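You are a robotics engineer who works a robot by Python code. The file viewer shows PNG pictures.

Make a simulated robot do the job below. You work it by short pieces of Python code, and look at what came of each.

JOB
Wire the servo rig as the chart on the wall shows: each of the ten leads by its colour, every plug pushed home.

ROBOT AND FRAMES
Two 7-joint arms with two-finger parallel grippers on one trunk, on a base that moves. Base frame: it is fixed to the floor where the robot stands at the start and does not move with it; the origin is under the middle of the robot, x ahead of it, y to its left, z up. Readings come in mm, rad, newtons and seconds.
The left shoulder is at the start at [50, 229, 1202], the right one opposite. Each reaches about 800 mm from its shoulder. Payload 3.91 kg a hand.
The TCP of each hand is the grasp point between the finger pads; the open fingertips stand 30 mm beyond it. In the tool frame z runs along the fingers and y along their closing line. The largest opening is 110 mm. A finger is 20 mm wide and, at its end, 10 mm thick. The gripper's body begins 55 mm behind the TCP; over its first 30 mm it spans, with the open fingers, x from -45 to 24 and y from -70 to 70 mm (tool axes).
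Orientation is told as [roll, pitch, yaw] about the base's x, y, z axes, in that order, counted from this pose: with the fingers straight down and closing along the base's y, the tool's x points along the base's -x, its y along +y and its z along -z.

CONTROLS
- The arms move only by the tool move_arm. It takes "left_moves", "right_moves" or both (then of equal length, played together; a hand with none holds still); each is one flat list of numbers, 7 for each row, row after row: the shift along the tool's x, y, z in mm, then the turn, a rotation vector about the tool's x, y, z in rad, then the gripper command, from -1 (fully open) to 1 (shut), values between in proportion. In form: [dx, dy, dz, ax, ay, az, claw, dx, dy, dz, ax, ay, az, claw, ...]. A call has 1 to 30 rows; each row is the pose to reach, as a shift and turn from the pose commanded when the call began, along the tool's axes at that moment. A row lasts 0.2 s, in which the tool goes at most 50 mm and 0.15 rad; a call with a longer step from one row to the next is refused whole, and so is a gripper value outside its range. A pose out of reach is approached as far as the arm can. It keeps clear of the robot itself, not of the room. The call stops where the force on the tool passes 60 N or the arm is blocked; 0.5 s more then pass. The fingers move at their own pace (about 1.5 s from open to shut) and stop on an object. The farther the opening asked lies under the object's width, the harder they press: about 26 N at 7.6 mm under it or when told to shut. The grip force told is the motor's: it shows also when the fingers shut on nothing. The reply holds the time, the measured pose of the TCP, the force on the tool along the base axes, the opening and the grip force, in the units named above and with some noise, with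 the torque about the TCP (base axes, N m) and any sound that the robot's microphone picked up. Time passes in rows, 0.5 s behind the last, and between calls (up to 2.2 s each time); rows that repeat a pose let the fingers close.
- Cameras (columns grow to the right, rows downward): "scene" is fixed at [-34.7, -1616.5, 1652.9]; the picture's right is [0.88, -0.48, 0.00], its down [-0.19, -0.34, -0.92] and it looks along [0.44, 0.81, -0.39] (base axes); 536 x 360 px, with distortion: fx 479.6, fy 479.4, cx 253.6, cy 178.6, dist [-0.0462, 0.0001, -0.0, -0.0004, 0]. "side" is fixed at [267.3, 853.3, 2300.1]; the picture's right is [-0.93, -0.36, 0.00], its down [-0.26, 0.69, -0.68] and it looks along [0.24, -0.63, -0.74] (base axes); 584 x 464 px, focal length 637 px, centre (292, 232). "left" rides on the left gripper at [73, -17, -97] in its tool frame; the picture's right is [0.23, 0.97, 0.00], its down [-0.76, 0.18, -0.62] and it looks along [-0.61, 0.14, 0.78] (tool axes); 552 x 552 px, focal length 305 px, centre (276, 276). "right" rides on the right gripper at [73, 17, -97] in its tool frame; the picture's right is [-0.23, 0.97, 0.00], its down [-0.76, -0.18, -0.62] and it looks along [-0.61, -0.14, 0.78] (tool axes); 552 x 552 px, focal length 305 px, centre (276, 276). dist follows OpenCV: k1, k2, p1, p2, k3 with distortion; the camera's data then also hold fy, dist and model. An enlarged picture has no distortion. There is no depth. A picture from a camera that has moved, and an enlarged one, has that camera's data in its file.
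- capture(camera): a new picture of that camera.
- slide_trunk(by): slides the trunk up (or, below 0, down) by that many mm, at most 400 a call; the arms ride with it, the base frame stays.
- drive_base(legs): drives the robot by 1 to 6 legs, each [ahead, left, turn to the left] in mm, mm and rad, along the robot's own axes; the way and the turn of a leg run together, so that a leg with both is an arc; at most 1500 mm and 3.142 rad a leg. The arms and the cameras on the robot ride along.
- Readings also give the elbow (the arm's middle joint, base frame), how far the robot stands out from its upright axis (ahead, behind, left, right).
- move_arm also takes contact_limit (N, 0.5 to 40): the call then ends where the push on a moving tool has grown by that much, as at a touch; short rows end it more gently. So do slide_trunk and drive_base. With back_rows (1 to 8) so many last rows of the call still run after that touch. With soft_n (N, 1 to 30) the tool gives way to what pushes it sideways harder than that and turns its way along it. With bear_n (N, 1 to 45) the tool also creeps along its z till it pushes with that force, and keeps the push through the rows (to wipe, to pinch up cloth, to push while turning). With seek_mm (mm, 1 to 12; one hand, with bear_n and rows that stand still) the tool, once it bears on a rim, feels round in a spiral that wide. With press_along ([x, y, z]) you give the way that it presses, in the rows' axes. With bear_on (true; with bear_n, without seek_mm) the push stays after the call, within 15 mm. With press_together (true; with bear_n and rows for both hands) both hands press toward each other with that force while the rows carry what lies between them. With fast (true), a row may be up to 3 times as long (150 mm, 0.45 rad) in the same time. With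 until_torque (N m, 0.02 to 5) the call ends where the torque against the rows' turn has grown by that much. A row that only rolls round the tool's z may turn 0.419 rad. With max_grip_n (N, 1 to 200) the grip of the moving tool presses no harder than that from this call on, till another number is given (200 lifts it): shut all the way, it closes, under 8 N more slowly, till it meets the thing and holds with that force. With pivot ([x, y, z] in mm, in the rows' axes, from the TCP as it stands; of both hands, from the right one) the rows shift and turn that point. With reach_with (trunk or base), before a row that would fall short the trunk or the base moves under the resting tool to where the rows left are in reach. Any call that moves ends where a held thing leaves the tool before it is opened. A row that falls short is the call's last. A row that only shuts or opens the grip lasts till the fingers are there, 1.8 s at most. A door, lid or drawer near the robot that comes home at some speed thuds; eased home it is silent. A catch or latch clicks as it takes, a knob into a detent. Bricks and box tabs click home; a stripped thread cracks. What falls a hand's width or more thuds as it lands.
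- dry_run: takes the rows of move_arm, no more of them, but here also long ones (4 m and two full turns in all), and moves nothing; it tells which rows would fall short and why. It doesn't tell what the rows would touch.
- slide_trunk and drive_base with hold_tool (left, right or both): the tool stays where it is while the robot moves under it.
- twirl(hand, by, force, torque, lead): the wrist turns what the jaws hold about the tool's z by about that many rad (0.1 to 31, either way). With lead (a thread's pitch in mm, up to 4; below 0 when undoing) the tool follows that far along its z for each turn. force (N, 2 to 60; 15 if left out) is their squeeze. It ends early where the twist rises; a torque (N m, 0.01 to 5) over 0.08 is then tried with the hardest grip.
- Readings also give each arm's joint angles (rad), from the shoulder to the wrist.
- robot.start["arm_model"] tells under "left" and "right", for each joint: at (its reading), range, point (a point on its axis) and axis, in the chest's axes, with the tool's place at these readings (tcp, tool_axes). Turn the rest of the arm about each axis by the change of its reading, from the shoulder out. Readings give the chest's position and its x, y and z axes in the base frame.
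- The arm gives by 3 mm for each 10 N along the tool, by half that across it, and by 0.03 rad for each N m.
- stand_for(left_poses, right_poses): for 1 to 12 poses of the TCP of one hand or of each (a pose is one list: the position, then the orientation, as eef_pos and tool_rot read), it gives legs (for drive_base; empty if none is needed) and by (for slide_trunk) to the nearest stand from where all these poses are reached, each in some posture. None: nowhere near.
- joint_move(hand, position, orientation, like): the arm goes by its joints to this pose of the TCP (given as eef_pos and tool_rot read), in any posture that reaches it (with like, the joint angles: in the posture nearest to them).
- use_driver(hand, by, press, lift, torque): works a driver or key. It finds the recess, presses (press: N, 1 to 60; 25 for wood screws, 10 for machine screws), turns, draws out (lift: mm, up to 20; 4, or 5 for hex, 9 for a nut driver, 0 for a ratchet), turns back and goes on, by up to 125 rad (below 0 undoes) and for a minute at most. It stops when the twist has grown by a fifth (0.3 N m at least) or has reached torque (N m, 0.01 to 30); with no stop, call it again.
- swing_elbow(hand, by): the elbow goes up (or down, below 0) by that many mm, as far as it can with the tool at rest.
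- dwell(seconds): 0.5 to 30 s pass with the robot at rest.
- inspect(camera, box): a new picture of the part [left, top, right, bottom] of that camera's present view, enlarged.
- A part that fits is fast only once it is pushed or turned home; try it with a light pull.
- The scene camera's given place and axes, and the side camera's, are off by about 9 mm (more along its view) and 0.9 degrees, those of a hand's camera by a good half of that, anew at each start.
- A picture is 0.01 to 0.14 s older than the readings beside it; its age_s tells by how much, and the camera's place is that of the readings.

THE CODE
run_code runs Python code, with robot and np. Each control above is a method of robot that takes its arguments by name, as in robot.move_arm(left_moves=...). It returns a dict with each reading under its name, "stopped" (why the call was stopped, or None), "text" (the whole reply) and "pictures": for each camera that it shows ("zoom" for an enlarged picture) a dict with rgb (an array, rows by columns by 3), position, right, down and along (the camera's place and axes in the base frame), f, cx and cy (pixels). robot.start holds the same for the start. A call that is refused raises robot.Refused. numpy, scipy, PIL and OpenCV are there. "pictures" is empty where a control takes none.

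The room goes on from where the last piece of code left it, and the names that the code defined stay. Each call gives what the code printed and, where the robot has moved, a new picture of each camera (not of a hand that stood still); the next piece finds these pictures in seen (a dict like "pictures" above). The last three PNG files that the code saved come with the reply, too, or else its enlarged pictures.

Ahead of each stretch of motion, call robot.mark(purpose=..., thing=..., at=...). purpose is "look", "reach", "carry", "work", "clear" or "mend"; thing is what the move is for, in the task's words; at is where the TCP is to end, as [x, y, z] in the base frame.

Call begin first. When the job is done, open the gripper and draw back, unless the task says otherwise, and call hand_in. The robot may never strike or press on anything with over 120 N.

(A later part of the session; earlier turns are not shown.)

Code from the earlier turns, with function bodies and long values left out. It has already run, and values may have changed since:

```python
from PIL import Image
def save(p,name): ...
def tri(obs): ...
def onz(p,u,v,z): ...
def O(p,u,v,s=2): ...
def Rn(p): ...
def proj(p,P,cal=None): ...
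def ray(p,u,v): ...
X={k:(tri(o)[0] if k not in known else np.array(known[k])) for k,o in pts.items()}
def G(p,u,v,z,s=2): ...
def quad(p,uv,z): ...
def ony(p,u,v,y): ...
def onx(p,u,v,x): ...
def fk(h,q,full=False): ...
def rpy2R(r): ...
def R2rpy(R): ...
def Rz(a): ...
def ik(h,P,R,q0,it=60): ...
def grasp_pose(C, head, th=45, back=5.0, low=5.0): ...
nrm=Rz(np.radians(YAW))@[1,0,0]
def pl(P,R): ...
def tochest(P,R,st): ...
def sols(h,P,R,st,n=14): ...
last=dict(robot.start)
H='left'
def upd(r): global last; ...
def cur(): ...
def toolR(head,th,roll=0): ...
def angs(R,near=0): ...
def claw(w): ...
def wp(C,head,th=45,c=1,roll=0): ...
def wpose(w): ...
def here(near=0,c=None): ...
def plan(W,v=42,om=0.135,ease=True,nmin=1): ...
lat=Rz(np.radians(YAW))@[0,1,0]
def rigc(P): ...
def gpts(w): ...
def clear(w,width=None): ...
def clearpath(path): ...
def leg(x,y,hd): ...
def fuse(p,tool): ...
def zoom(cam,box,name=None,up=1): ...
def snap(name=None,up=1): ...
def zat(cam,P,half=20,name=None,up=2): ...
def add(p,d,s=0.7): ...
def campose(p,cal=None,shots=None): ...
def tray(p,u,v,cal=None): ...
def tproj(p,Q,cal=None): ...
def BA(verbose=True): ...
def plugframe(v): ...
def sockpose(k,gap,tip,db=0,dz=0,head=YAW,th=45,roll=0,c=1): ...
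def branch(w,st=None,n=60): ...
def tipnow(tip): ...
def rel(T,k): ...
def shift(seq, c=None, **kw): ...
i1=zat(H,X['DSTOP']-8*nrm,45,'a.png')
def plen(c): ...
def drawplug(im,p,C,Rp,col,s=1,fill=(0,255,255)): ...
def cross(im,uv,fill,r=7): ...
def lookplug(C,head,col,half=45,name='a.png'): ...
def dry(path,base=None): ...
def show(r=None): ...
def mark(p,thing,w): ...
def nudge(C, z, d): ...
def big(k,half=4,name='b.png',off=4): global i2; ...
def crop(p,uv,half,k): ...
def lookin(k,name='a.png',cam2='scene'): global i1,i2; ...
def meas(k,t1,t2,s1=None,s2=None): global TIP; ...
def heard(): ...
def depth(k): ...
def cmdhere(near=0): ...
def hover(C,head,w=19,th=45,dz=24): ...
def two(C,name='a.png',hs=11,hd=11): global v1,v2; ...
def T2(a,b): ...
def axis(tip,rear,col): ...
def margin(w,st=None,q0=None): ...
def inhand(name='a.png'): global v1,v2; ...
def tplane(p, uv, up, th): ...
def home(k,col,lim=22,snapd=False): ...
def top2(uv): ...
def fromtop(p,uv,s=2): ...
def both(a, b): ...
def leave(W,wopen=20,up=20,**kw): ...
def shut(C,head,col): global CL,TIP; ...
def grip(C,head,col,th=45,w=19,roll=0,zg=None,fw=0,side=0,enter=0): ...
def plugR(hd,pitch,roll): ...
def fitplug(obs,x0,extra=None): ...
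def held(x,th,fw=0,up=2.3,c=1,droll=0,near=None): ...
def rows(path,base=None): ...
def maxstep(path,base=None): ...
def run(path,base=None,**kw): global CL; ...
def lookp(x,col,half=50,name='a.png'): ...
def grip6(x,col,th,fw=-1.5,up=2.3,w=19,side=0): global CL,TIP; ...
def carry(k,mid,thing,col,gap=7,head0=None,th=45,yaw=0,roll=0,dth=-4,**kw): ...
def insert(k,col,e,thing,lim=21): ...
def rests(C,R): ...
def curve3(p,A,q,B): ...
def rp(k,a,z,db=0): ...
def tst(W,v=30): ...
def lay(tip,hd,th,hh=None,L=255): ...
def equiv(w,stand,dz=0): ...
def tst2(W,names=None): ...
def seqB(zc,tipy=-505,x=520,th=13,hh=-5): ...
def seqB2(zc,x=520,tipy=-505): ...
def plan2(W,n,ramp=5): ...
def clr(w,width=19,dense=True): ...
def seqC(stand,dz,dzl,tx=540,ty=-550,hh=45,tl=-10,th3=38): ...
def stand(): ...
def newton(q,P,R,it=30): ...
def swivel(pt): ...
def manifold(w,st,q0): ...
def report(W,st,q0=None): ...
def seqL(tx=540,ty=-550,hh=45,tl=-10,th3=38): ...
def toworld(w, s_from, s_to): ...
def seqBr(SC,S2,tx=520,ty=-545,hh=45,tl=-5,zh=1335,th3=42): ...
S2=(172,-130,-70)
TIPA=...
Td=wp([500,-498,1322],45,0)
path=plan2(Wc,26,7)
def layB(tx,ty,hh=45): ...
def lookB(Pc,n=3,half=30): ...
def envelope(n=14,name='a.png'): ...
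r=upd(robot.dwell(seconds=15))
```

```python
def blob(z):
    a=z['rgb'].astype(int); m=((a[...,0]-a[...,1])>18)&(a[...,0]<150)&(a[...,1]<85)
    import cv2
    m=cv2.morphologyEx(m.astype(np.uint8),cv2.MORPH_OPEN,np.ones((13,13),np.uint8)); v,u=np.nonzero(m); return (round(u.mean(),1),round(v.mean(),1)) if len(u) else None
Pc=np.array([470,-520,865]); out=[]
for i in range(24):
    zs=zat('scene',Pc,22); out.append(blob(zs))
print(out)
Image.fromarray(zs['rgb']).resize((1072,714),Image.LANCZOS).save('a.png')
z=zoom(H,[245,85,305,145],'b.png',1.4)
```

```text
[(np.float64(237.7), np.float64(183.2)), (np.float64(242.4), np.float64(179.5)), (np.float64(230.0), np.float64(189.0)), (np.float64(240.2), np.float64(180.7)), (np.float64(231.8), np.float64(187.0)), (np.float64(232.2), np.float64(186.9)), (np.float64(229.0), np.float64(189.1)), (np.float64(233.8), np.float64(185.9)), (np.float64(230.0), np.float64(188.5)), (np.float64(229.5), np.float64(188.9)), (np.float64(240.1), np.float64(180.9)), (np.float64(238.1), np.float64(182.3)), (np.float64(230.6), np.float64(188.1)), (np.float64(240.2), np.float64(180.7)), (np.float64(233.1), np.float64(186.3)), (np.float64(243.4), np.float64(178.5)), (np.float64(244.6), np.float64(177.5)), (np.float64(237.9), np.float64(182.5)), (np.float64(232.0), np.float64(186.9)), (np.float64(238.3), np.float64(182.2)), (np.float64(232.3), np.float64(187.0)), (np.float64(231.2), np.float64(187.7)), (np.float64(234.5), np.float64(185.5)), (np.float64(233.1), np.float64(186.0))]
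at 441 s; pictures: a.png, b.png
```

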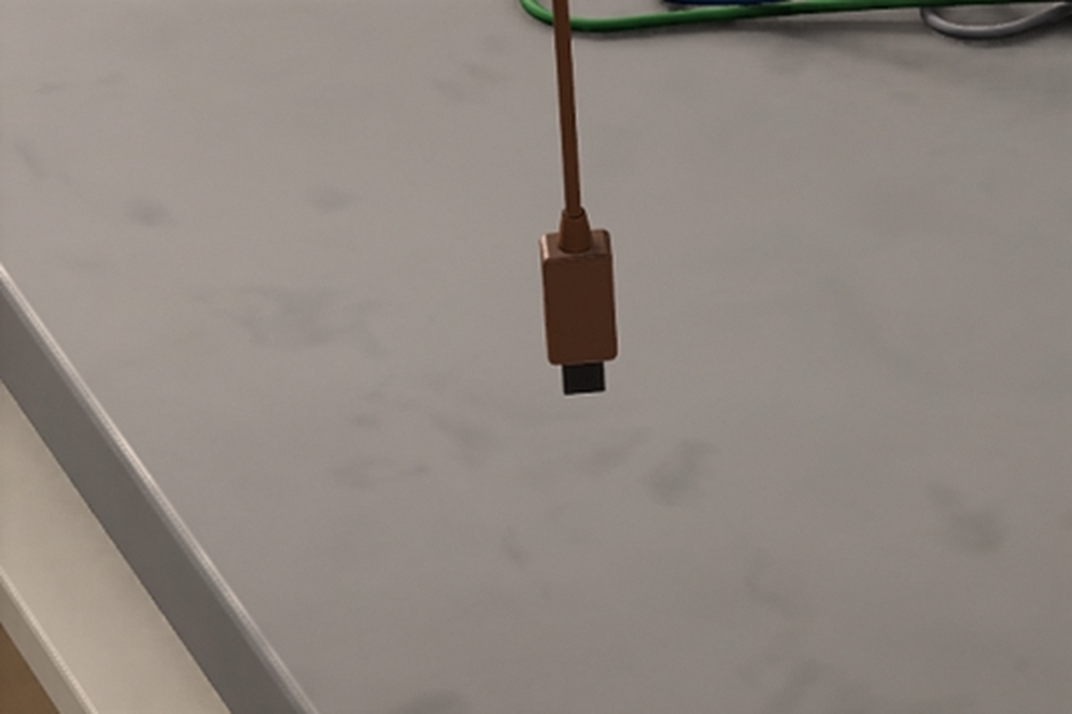

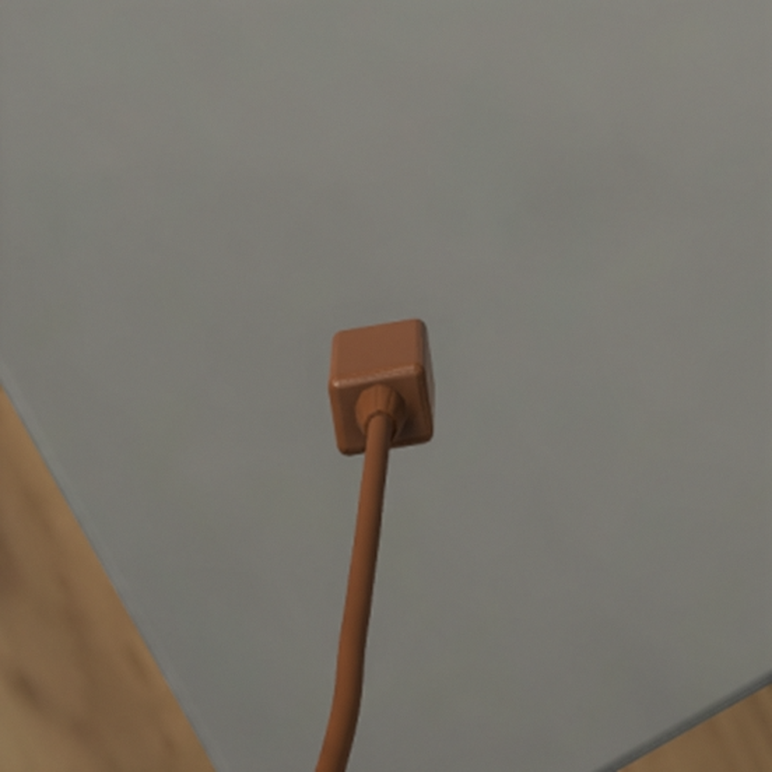

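```python
Bc,res=tri([(zs,580/2,300/2),(z,382/1.4,375/1.4)]); print(Bc,res)
q=zat('scene',Bc+[0,0,-8],7); a=q['rgb'].astype(float); a=255*np.clip(a/110,0,1)**0.8
Image.fromarray(a.astype(np.uint8)).resize((1072,714),Image.LANCZOS).save('a.png')
A=[G(z,u,v,Bc[2]+12,1.4) for u,v in [(331,385),(422,368),(434,438),(341,455)]]; d=A[1]-A[0]+A[2]-A[3]; print('across',np.degrees(np.arctan2(d[1],d[0])),np.linalg.norm(d)/2,np.linalg.norm(A[2]-A[1]))
```

```text
[ 479.4 -513.3  871. ] [0.3, 0.3]
across -21.830674560995902 12.230868487179402 8.429449298355184
at 441 s; pictures: a.png
```

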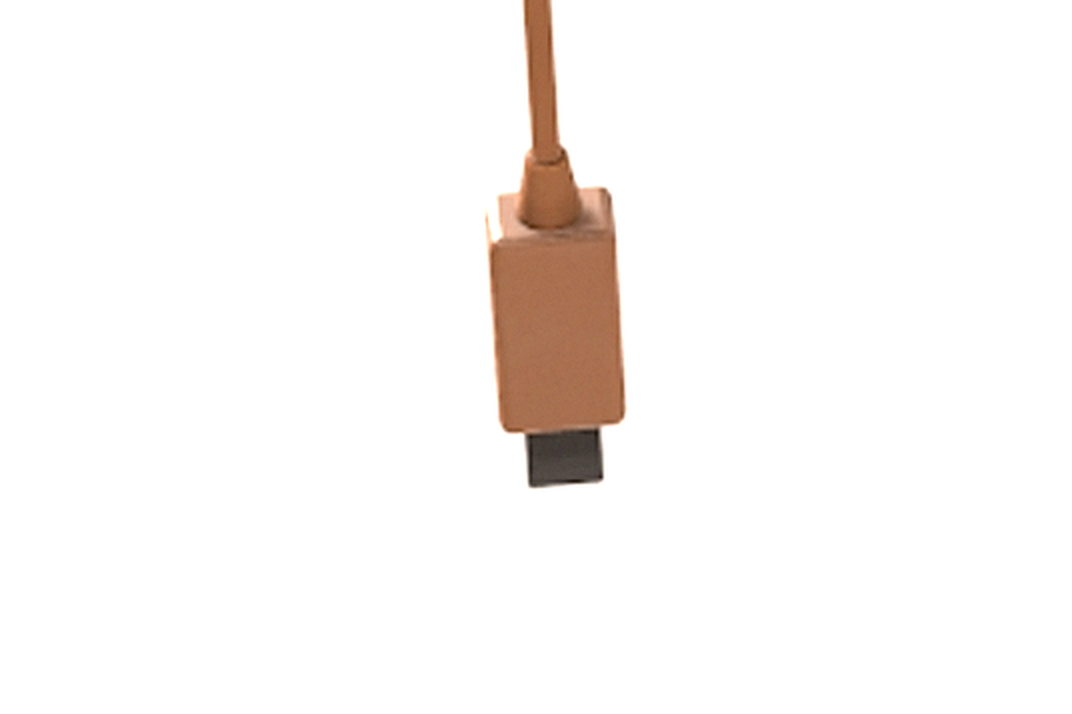

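```python
w0=here(45)
Wl=[w0,wp([503,-482,1278],45,0),wp([523,-434,1224],44,0),wp([548,-380,1150],39,2),wp([572,-345,1075],33,6)]
path=plan2(Wl,22,7)
if dry(path):
    mark('carry','brown lead',sockpose('HAND',8,TIPA,th=20)); run(path)
    zs=zat('scene',np.array([500,-470,815]),30,'a.png',1.8)
```

```text
22 rows {'rig': (252.7, 21), 'servos': (244.1, 21), 'stop': (313.7, 21), 'button': (325.6, 21), 'table': (275.8, 21), 'wall': (392.4, 21)} 
 every row is in reach
t 445.5 | pt [ 571.6 -345.7 1074.4] ang [33.1  6.1 -0.1] F [0.4, -0.8, 0.3] w 11.5 q [2.23, 1.18, -2.19, 2.21, -1.42, 1.53, 2.74] elb [702.0, -98.0, 1332.0]
at 445 s; pictures: scene, left, side, a.png
```

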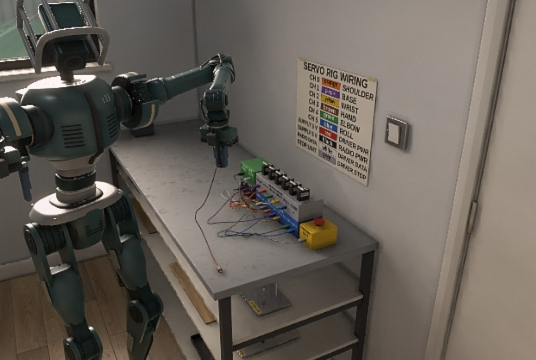

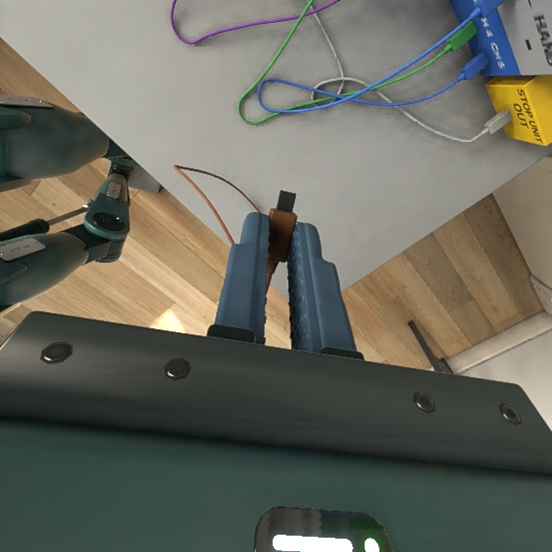

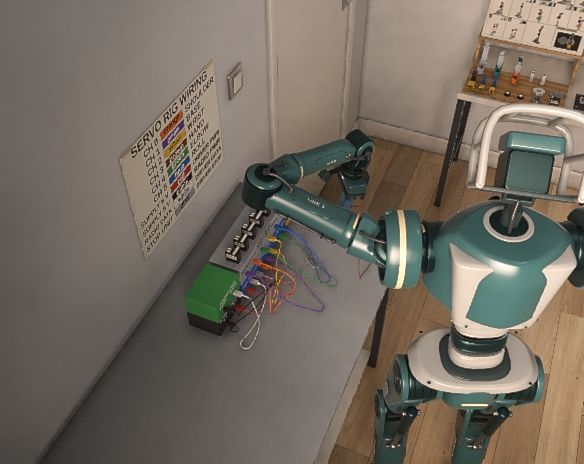

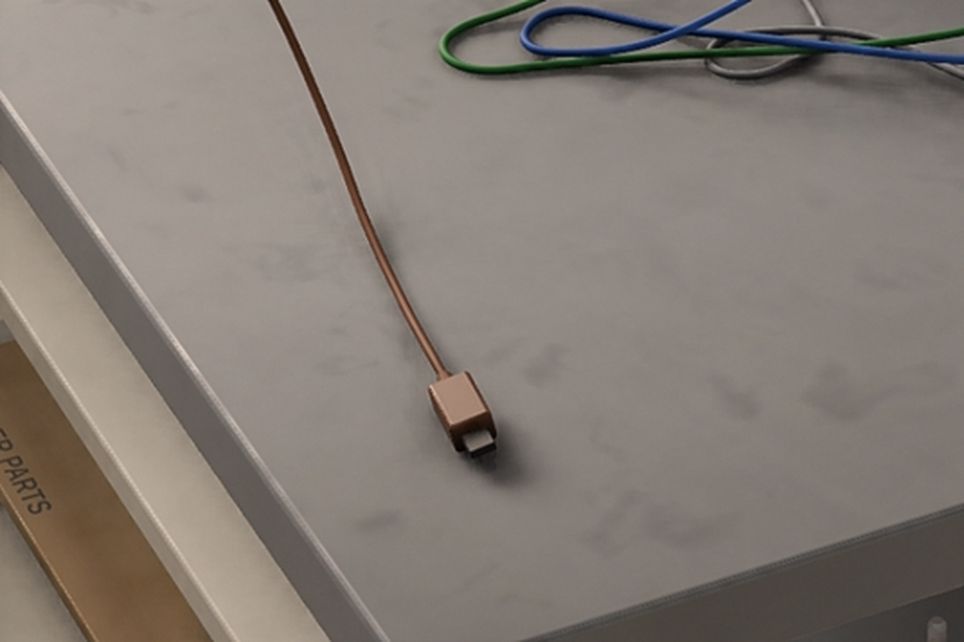

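```python
TIP=TIPA.copy(); w0=here(33)
w3=sockpose('HAND',8,TIP,th=20); w2=w3.copy(); w2[:3]+=-22*nrm+[0,0,14]; w2[4]-=1
path=plan2([w0,wp([625,-355,1000],20,11),wp([695,-402,938],5,16),w2,w3],16,4)
if dry(path):
    mark('carry','brown plug to HAND',sockpose('HAND',-9.5,TIP,th=20)); run(path); lookin('HAND')
    zs=zat('scene',np.array([600,-420,830]),50,'b.png',1.8)
```

```text
16 rows {'rig': (20.0, 15), 'servos': (37.0, 15), 'stop': (39.6, 15), 'button': (64.3, 15), 'table': (87.0, 15), 'wall': (211.7, 15)} 
 every row is in reach
t 449.0 | pt [ 762.1 -428.6  887.3] ang [-2.4 19.9 -0.4] F [0.7, 0.6, -0.1] w 11.5 q [1.59, 1.01, -2.14, 1.5, -1.92, 1.08, 1.85] elb [701.0, -169.0, 1250.0]
tip rel socket [-8.8 -0.1 -0.8]
tip px [271.  310.5] [817.6 292.2] socket px [304.2 168.3] [948.5 246. ]
at 449 s; pictures: scene, left, side, a.png, b.png
```

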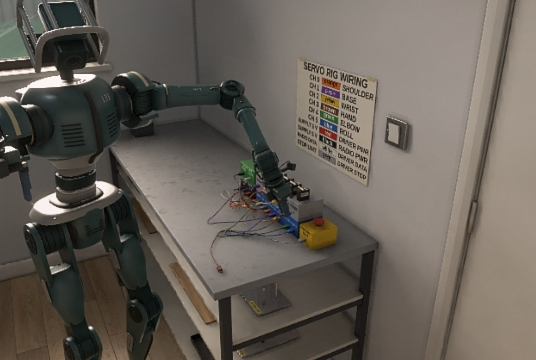

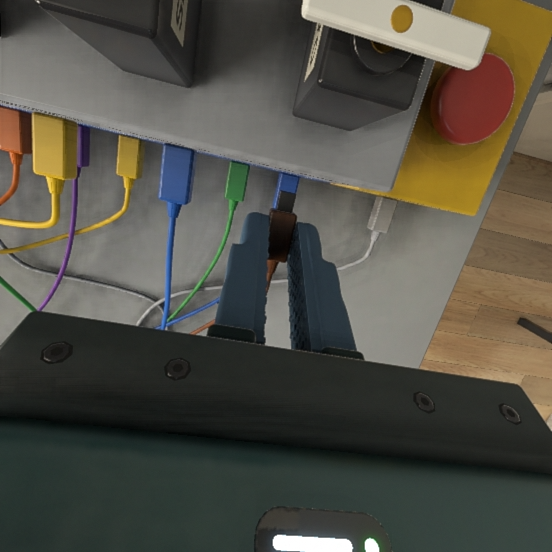

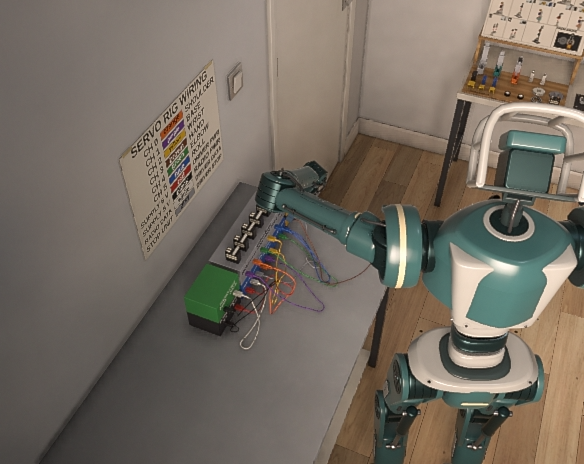

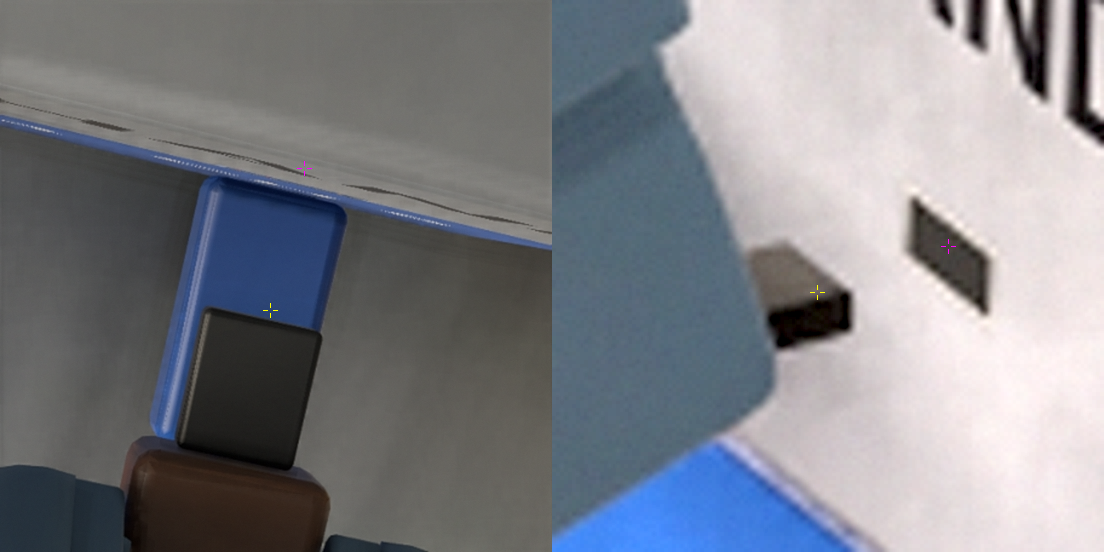

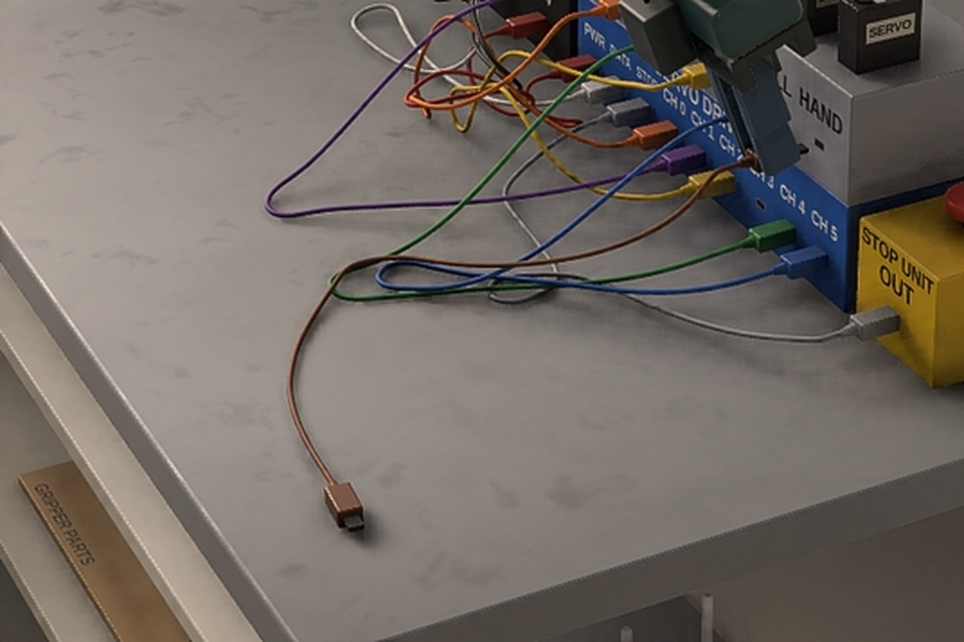

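```python
zr=zat(H,(X['ROLL']+X['HAND'])/2-10*nrm,85); im=Image.fromarray(zr['rgb']).resize((1104,1104),Image.LANCZOS)
from PIL import ImageDraw
D=ImageDraw.Draw(im)
for k in['ROLL','CH5','CH4']:
    for dz in(5.6,):
        Q=[proj(zr,X[k]+a*nrm+b*lat+[0,0,dz])*2 for a,b in[(0,-6),(0,6),(-23,6),(-23,-6),(0,-6)]]; D.line([tuple(q) for q in Q],fill=(255,255,0))
Q=[proj(zr,X['HAND']+b*lat)*2 for b in(-4.5,4.5)]; D.line([tuple(q) for q in Q],fill=(255,0,255))
im.save('a.png')
zf=zat(H,X['HAND'],14); a=zf['rgb'].astype(float); im=Image.fromarray(np.clip((a-40)*2.4,0,255).astype(np.uint8))
for b in(-4.5,0,4.5): cross(im,proj(zf,X['HAND']+b*lat),(255,0,255))
im.resize((1104,1104),Image.LANCZOS).save('b.png')
print(rel(np.array(i1['position']),'HAND'))
```

```text
[ -5.2  18.1 144.4]
at 449 s; pictures: a.png, b.png
```

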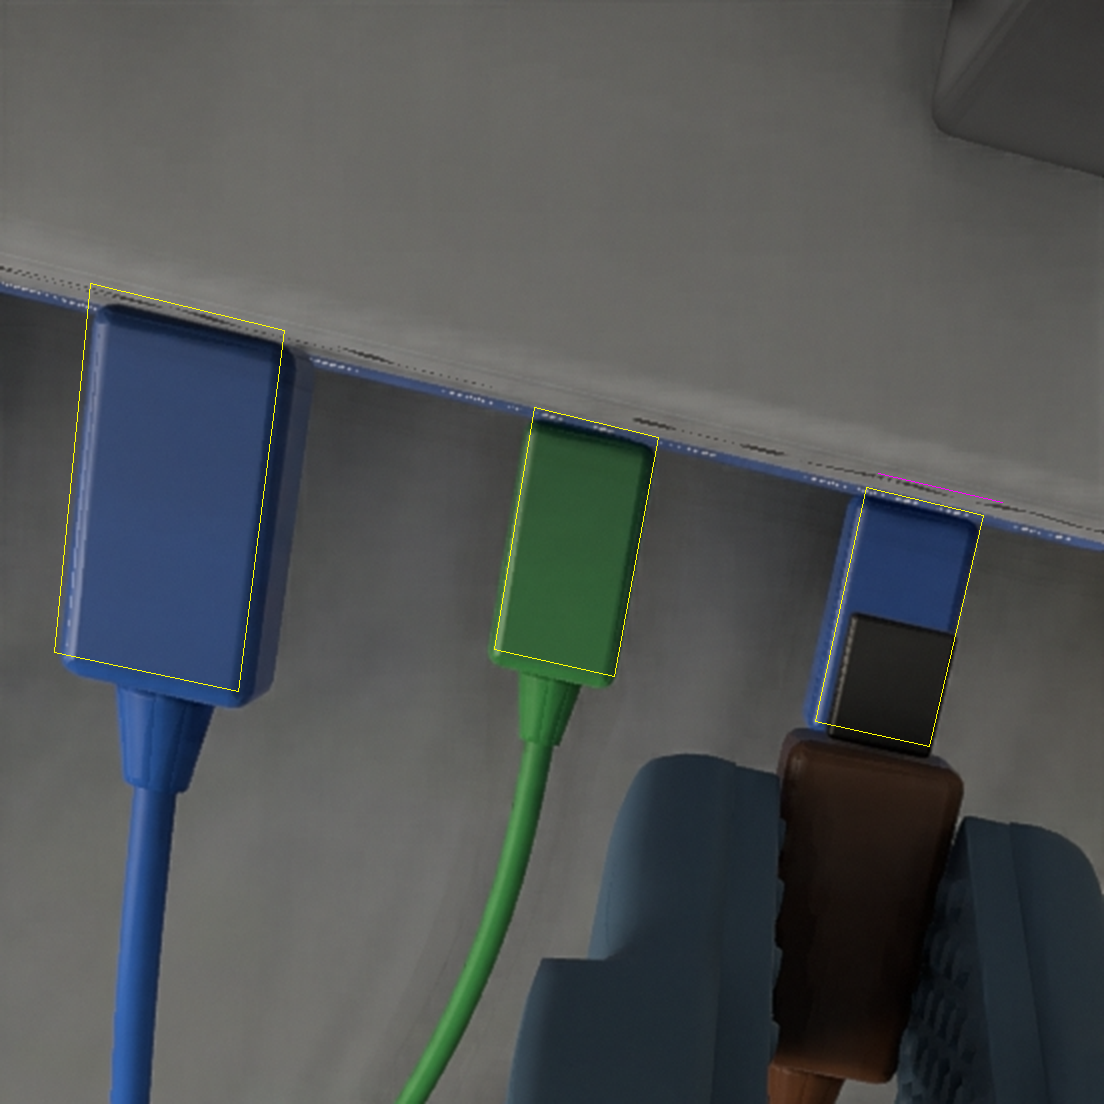

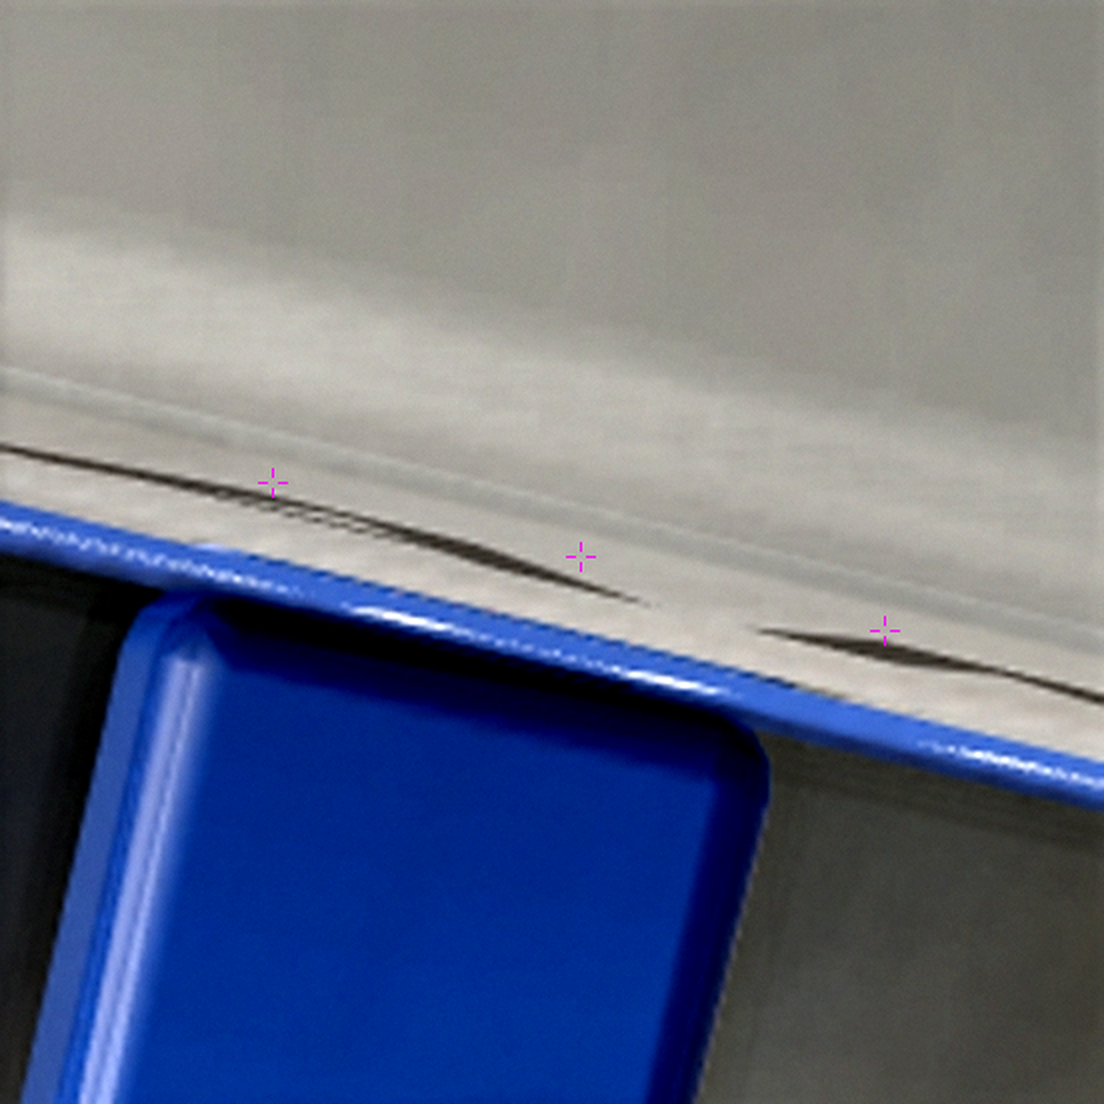

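```python
e=meas('HAND',(261,320),(819,283),(301,179),(948,255))
_sp=sockpose
if np.hypot(e[1],e[2])<4:
    sockpose=lambda k,gap,tip,**kw:_sp(k,gap,tip,**{'th':20,**kw})
    try: print(insert('HAND','brn',e,'brown plug into HAND'))
    finally: sockpose=_sp
    zat('scene',X['HAND']-10*nrm,12,'a.png',1.5); two(np.array([478,-497,806]),'b.png')
```

```text
offset [-8.7  0.4  0.1] [0.5, 0.5] [0.3, 0.3] socket dev [-0.4 -0.1 -0.4] tip from PT [22.   0.3 11.3] was [22.2 -0.2 10.4]
t 449.7 | pt [ 769.2 -430.7  888. ] ang [-2.3 19.8 -0.4] F [0.2, -0.1, -0.2] w 11.5 q [1.58, 1.01, -2.13, 1.48, -1.9, 1.07, 1.83] elb [698.0, -169.0, 1253.0]
at mouth [-2.1 -0.8  1.2]
t 451.3 | pt [ 771.5 -432.8  888. ] ang [-2.3 19.9 -0.4] F [-0.7, 0.5, 1.2] w 11.5 q [1.58, 1.01, -2.13, 1.46, -1.9, 1.07, 1.82] elb [698.0, -169.0, 1253.0]
  > stopped in row 5 (left hand): the force on the tool changed by as much as was asked; the commanded pose now li
depth [ 1.3 -2.6  0.8]
NOT IN
False
at 451 s; pictures: scene, left, side, a.png, b.png
```

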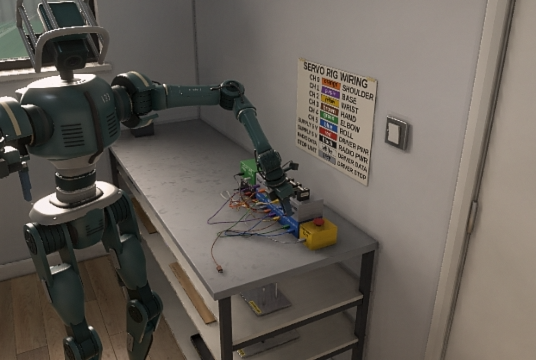

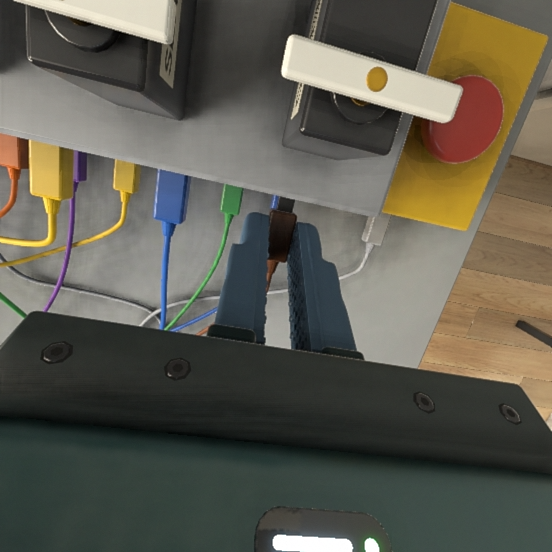

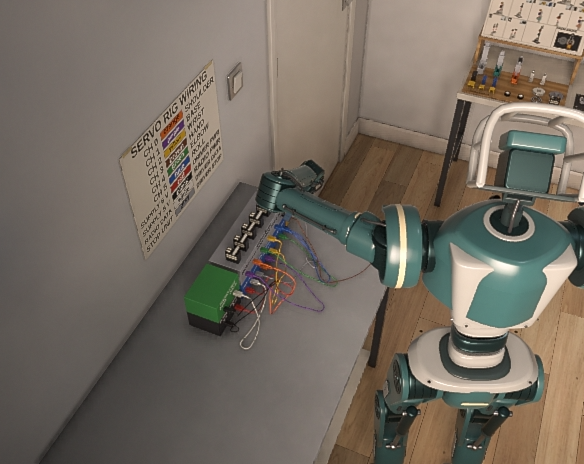

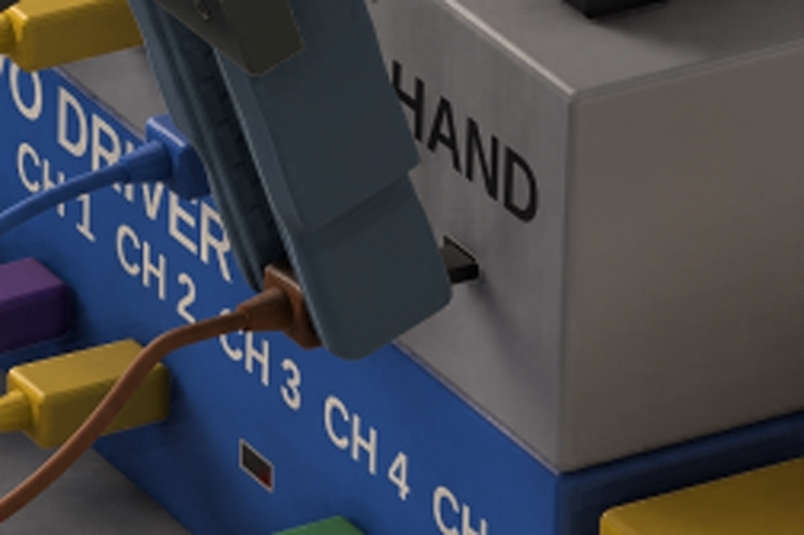

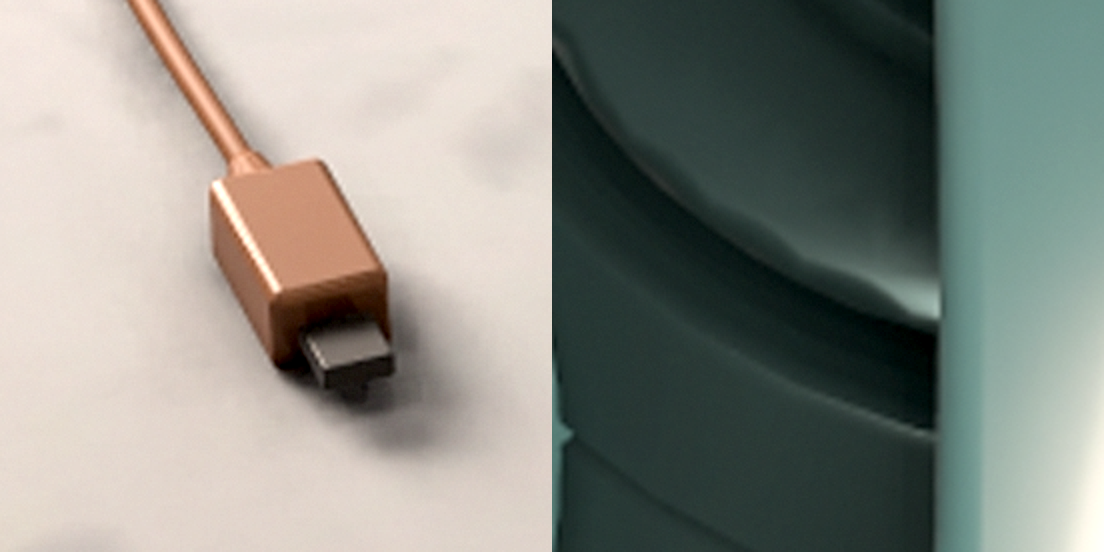

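```python
print(depth('HAND'),depth('HAND'))
i1=zat(H,X['HAND']-3*nrm,50); z=zat('scene',X['HAND']-2*nrm,9); i2=crop(z,proj(z,X['HAND']-2*nrm),46,6)
a=Image.fromarray(i1['rgb']); b=Image.fromarray(i2['rgb']); T=tipnow(TIP)
for im,p in((a,i1),(b,i2)): cross(im,proj(p,T),(255,255,0)); cross(im,proj(p,X['HAND']),(255,0,255))
D=ImageDraw.Draw(a)
for k in['CH5','CH4']:
    Q=[proj(i1,X[k]+a_*nrm+b_*lat+[0,0,5.6]) for a_,b_ in[(0,-6),(0,6),(-23,6),(-23,-6),(0,-6)]]; D.line([tuple(q) for q in Q],fill=(255,255,0))
im=Image.new('RGB',(1104,552)); im.paste(a,(0,0)); im.paste(b,(552,0)); im.save('a.png')
print(proj(i2,X['HAND'])+[552,0],proj(i2,T)+[552,0],proj(i2,X['HAND']+lat)-proj(i2,X['HAND']),proj(i2,X['HAND']+[0,0,1])-proj(i2,X['HAND']))
```

```text
[ 1.3 -2.6  0.8] [ 1.3 -2.6  0.8]
[875.1 267.3] [939.2 270.8] [-13.6 -10.8] [  0.7 -23.1]
at 451 s; pictures: a.png
```

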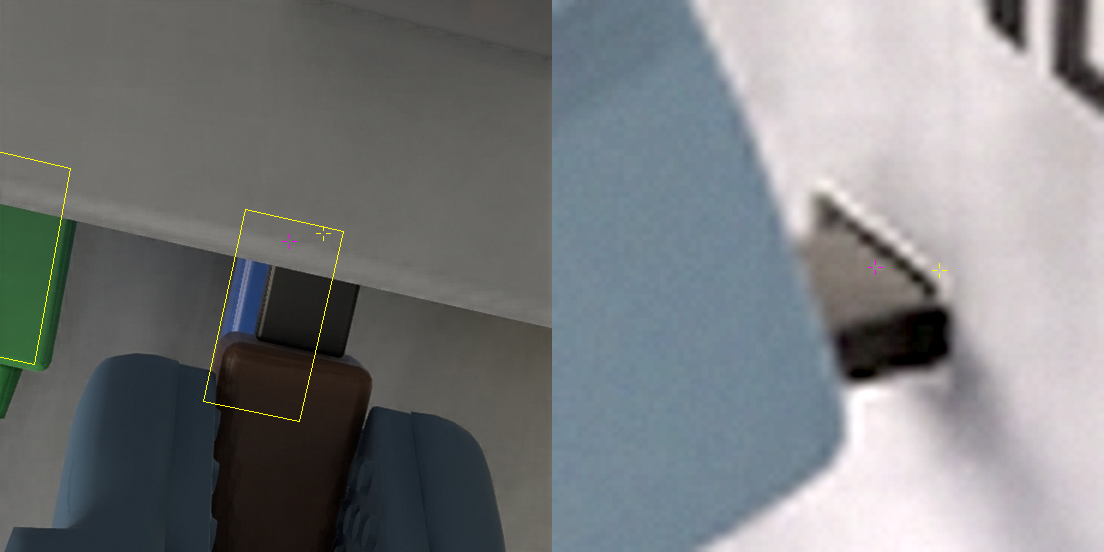

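```python
mark('mend','brown plug into HAND',sockpose('HAND',-9.5,TIP,th=20))
shift([(-1.5,0.8,0),(-1.5,2.2,-0.3)]); print(depth('HAND'))
z=zat('scene',X['HAND']-2*nrm,9); i2=crop(z,proj(z,X['HAND']-2*nrm),46,6); Image.fromarray(i2['rgb']).save('a.png')
```

```text
t 452.1 | pt [ 769.  -429.3  886.3] ang [-2.3 19.9 -0.4] F [-0.4, 0.0, 0.0] w 11.5 q [1.58, 1.01, -2.13, 1.47, -1.9, 1.06, 1.82] elb [702.0, -165.0, 1248.0]
[-2.   0.5 -0.9]
at 452 s; pictures: scene, side, a.png
```

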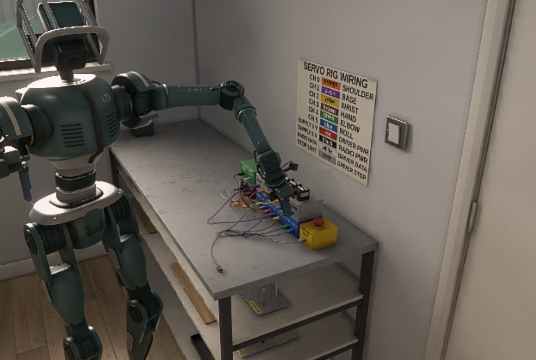

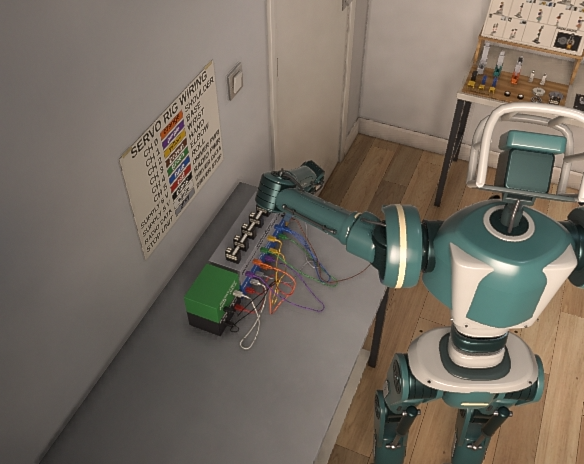

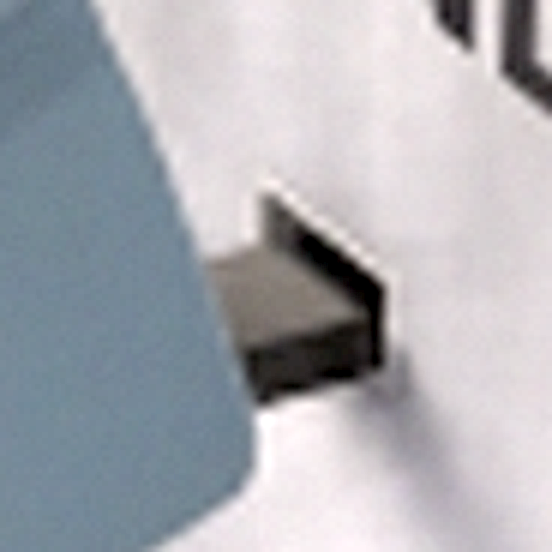

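```python
zr=zat(H,(X['ROLL']+X['HAND'])/2-10*nrm,85); im=Image.fromarray(zr['rgb']).resize((1104,1104),Image.LANCZOS); D=ImageDraw.Draw(im)
for k in['ROLL','CH5','CH4']:
    Q=[proj(zr,X[k]+a*nrm+b*lat+[0,0,5.6])*2 for a,b in[(0,-6),(0,6),(-23,6),(-23,-6),(0,-6)]]; D.line([tuple(q) for q in Q],fill=(255,255,0))
Q=[proj(zr,X['HAND']+a*nrm+b*lat+[0,0,1.1])*2 for a,b in[(0,-3.7),(0,3.7),(-12,3.7),(-12,-3.7),(0,-3.7)]]; D.line([tuple(q) for q in Q],fill=(255,0,255))
im.save('a.png')
acc=[]
for i in range(6):
    z=zat('scene',X['HAND']-2*nrm,6); acc.append(z['rgb'].astype(float))
z['rgb']=np.mean(acc,0).astype(np.uint8); i2=crop(z,proj(z,X['HAND']-2*nrm),46,12); Image.fromarray(i2['rgb']).save('b.png')
print(proj(i2,X['HAND']),[proj(i2,X['HAND']+d)-proj(i2,X['HAND']) for d in(nrm,lat,np.array([0,0,1.]))])
```

```text
[642.  535.1] [array([ 44.6, -11.4]), array([-27.2, -21.6]), array([  1.4, -46.2])]
at 452 s; pictures: a.png, b.png
```

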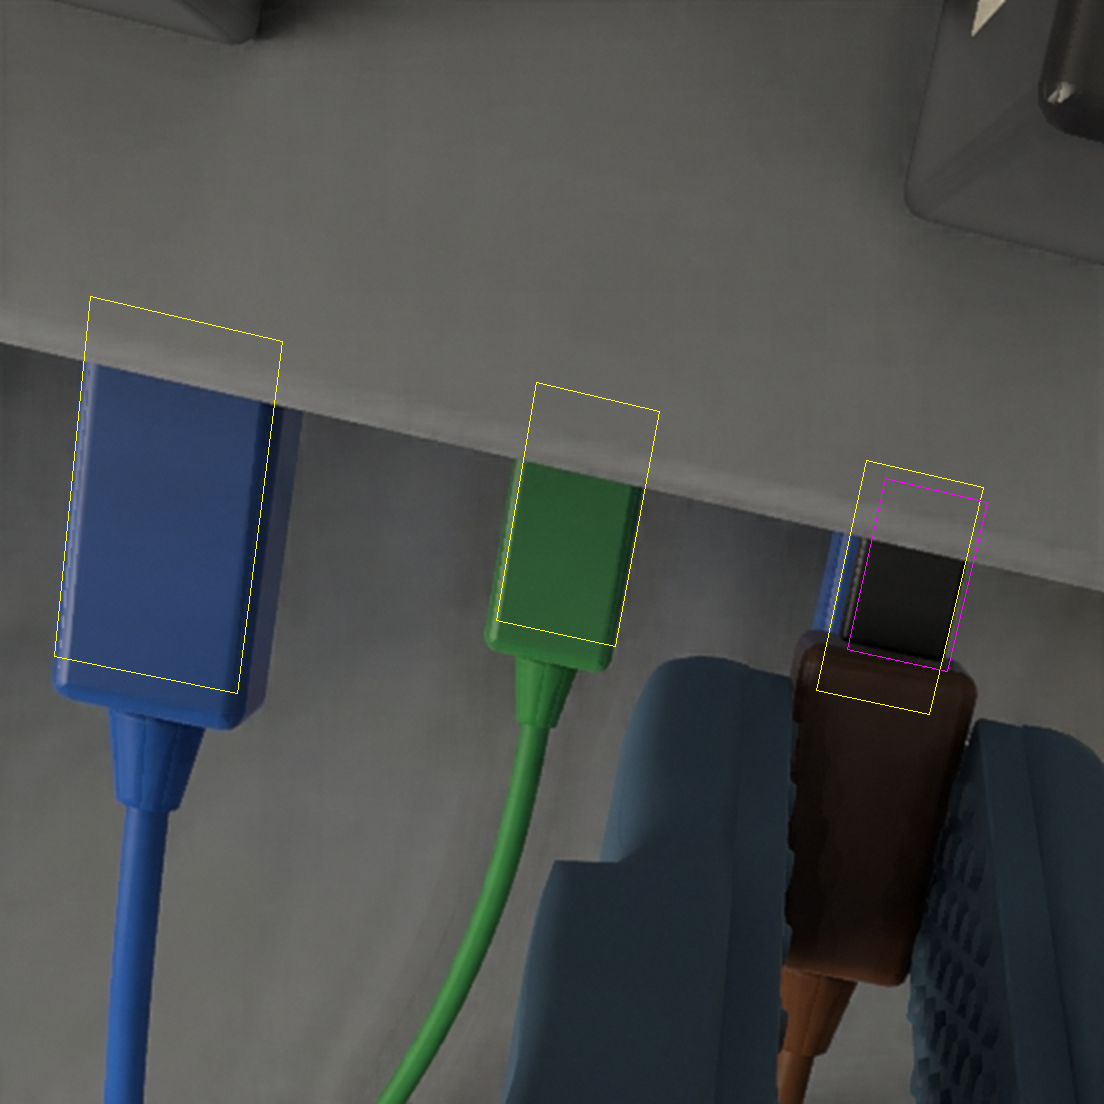

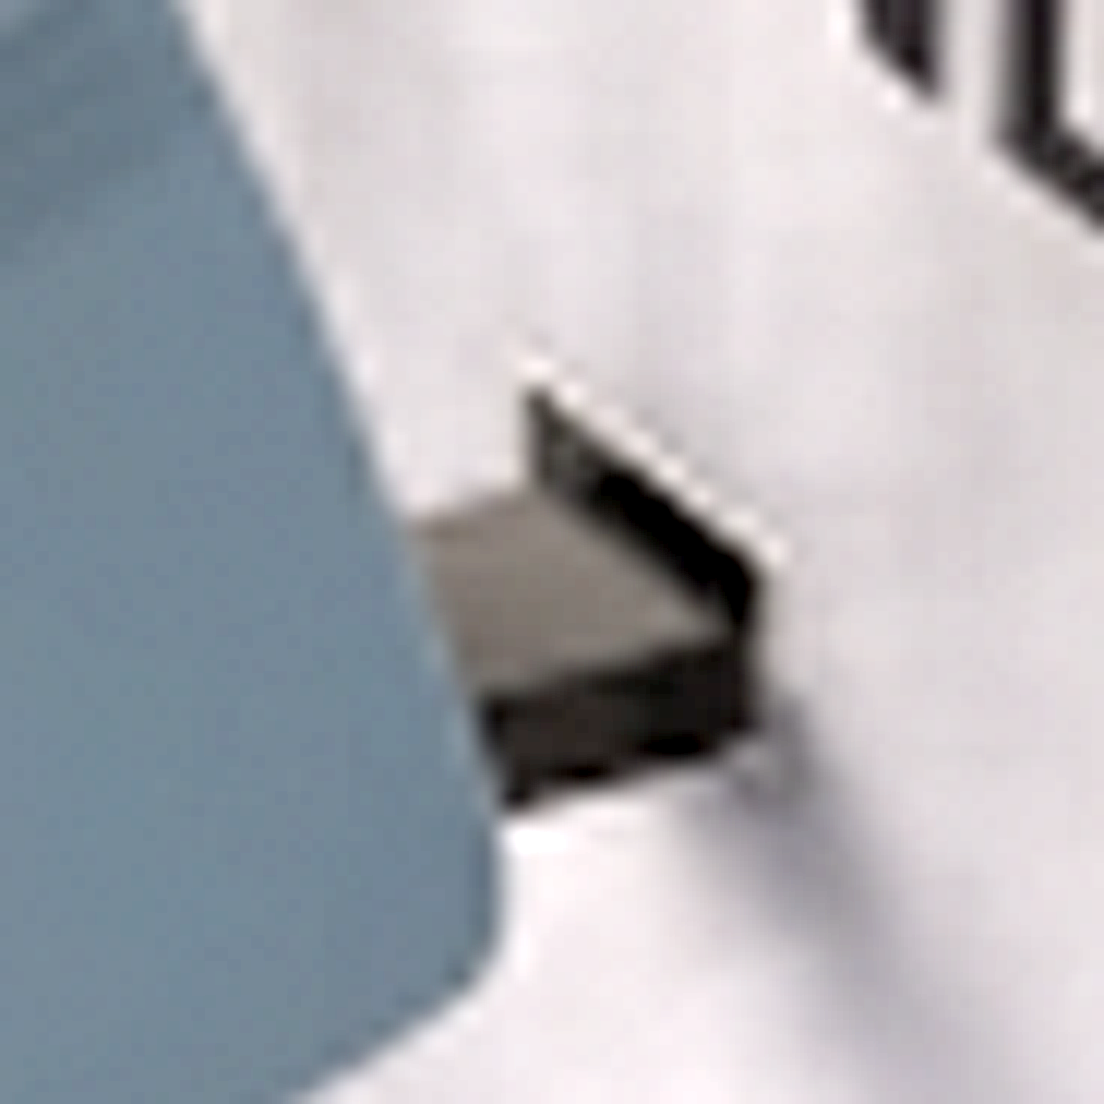

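```python
d0=depth('HAND'); print(d0)
mark('work','brown plug into HAND',sockpose('HAND',-9.5,TIP,th=20))
shift([(0,0.2,0.9)]+[(d,0.3,0.9) for d in np.arange(1.5,14,2)],contact_limit=8); snapd=bool(heard()); d=depth('HAND'); print('depth',d,snapd)
if d[0]>2.8: print(home('HAND','brn',13 if snapd else 21,snapd))
zat('scene',X['HAND']-8*nrm,10,'a.png',1.5); zat(H,X['HAND']-12*nrm,55,'b.png',1.3);
```

```text
[-2.   0.5 -0.9]
t 454.2 | pt [ 778.  -429.7  888.6] ang [-2.5 19.7 -0.2] F [2.3, -2.4, -1.7] w 11.5 q [1.57, 1.02, -2.12, 1.45, -1.89, 1.06, 1.78] elb [700.0, -166.0, 1249.0]
  > stopped in row 8 (left hand): the force on the tool changed by as much as was asked; the commanded pose now li
depth [6.9 0.4 1.2] False
t 456.7 | pt [ 779.6 -429.4  887.8] ang [-2.4 19.1  0.1] F [-4.2, 0.4, 2.8] w 11.5 q [1.56, 1.02, -2.11, 1.43, -1.87, 1.06, 1.76] elb [699.0, -170.0, 1248.0]
  > heard: snap
  > stopped in row 10 (left hand): the force on the tool changed by as much as was asked; the commanded pose now l
depth [9.4 0.7 1. ] snap True
t 457.6 | pt [ 780.5 -429.1  887.4] ang [-2.7 20.  -0.3] F [4.9, -3.9, -2.3] w 11.5 q [1.57, 1.02, -2.11, 1.45, -1.9, 1.06, 1.78] elb [698.0, -166.0, 1249.0]
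pull 4.5 N [9.5 0.6 0.4]
True
at 458 s; pictures: scene, left, side, a.png, b.png
```

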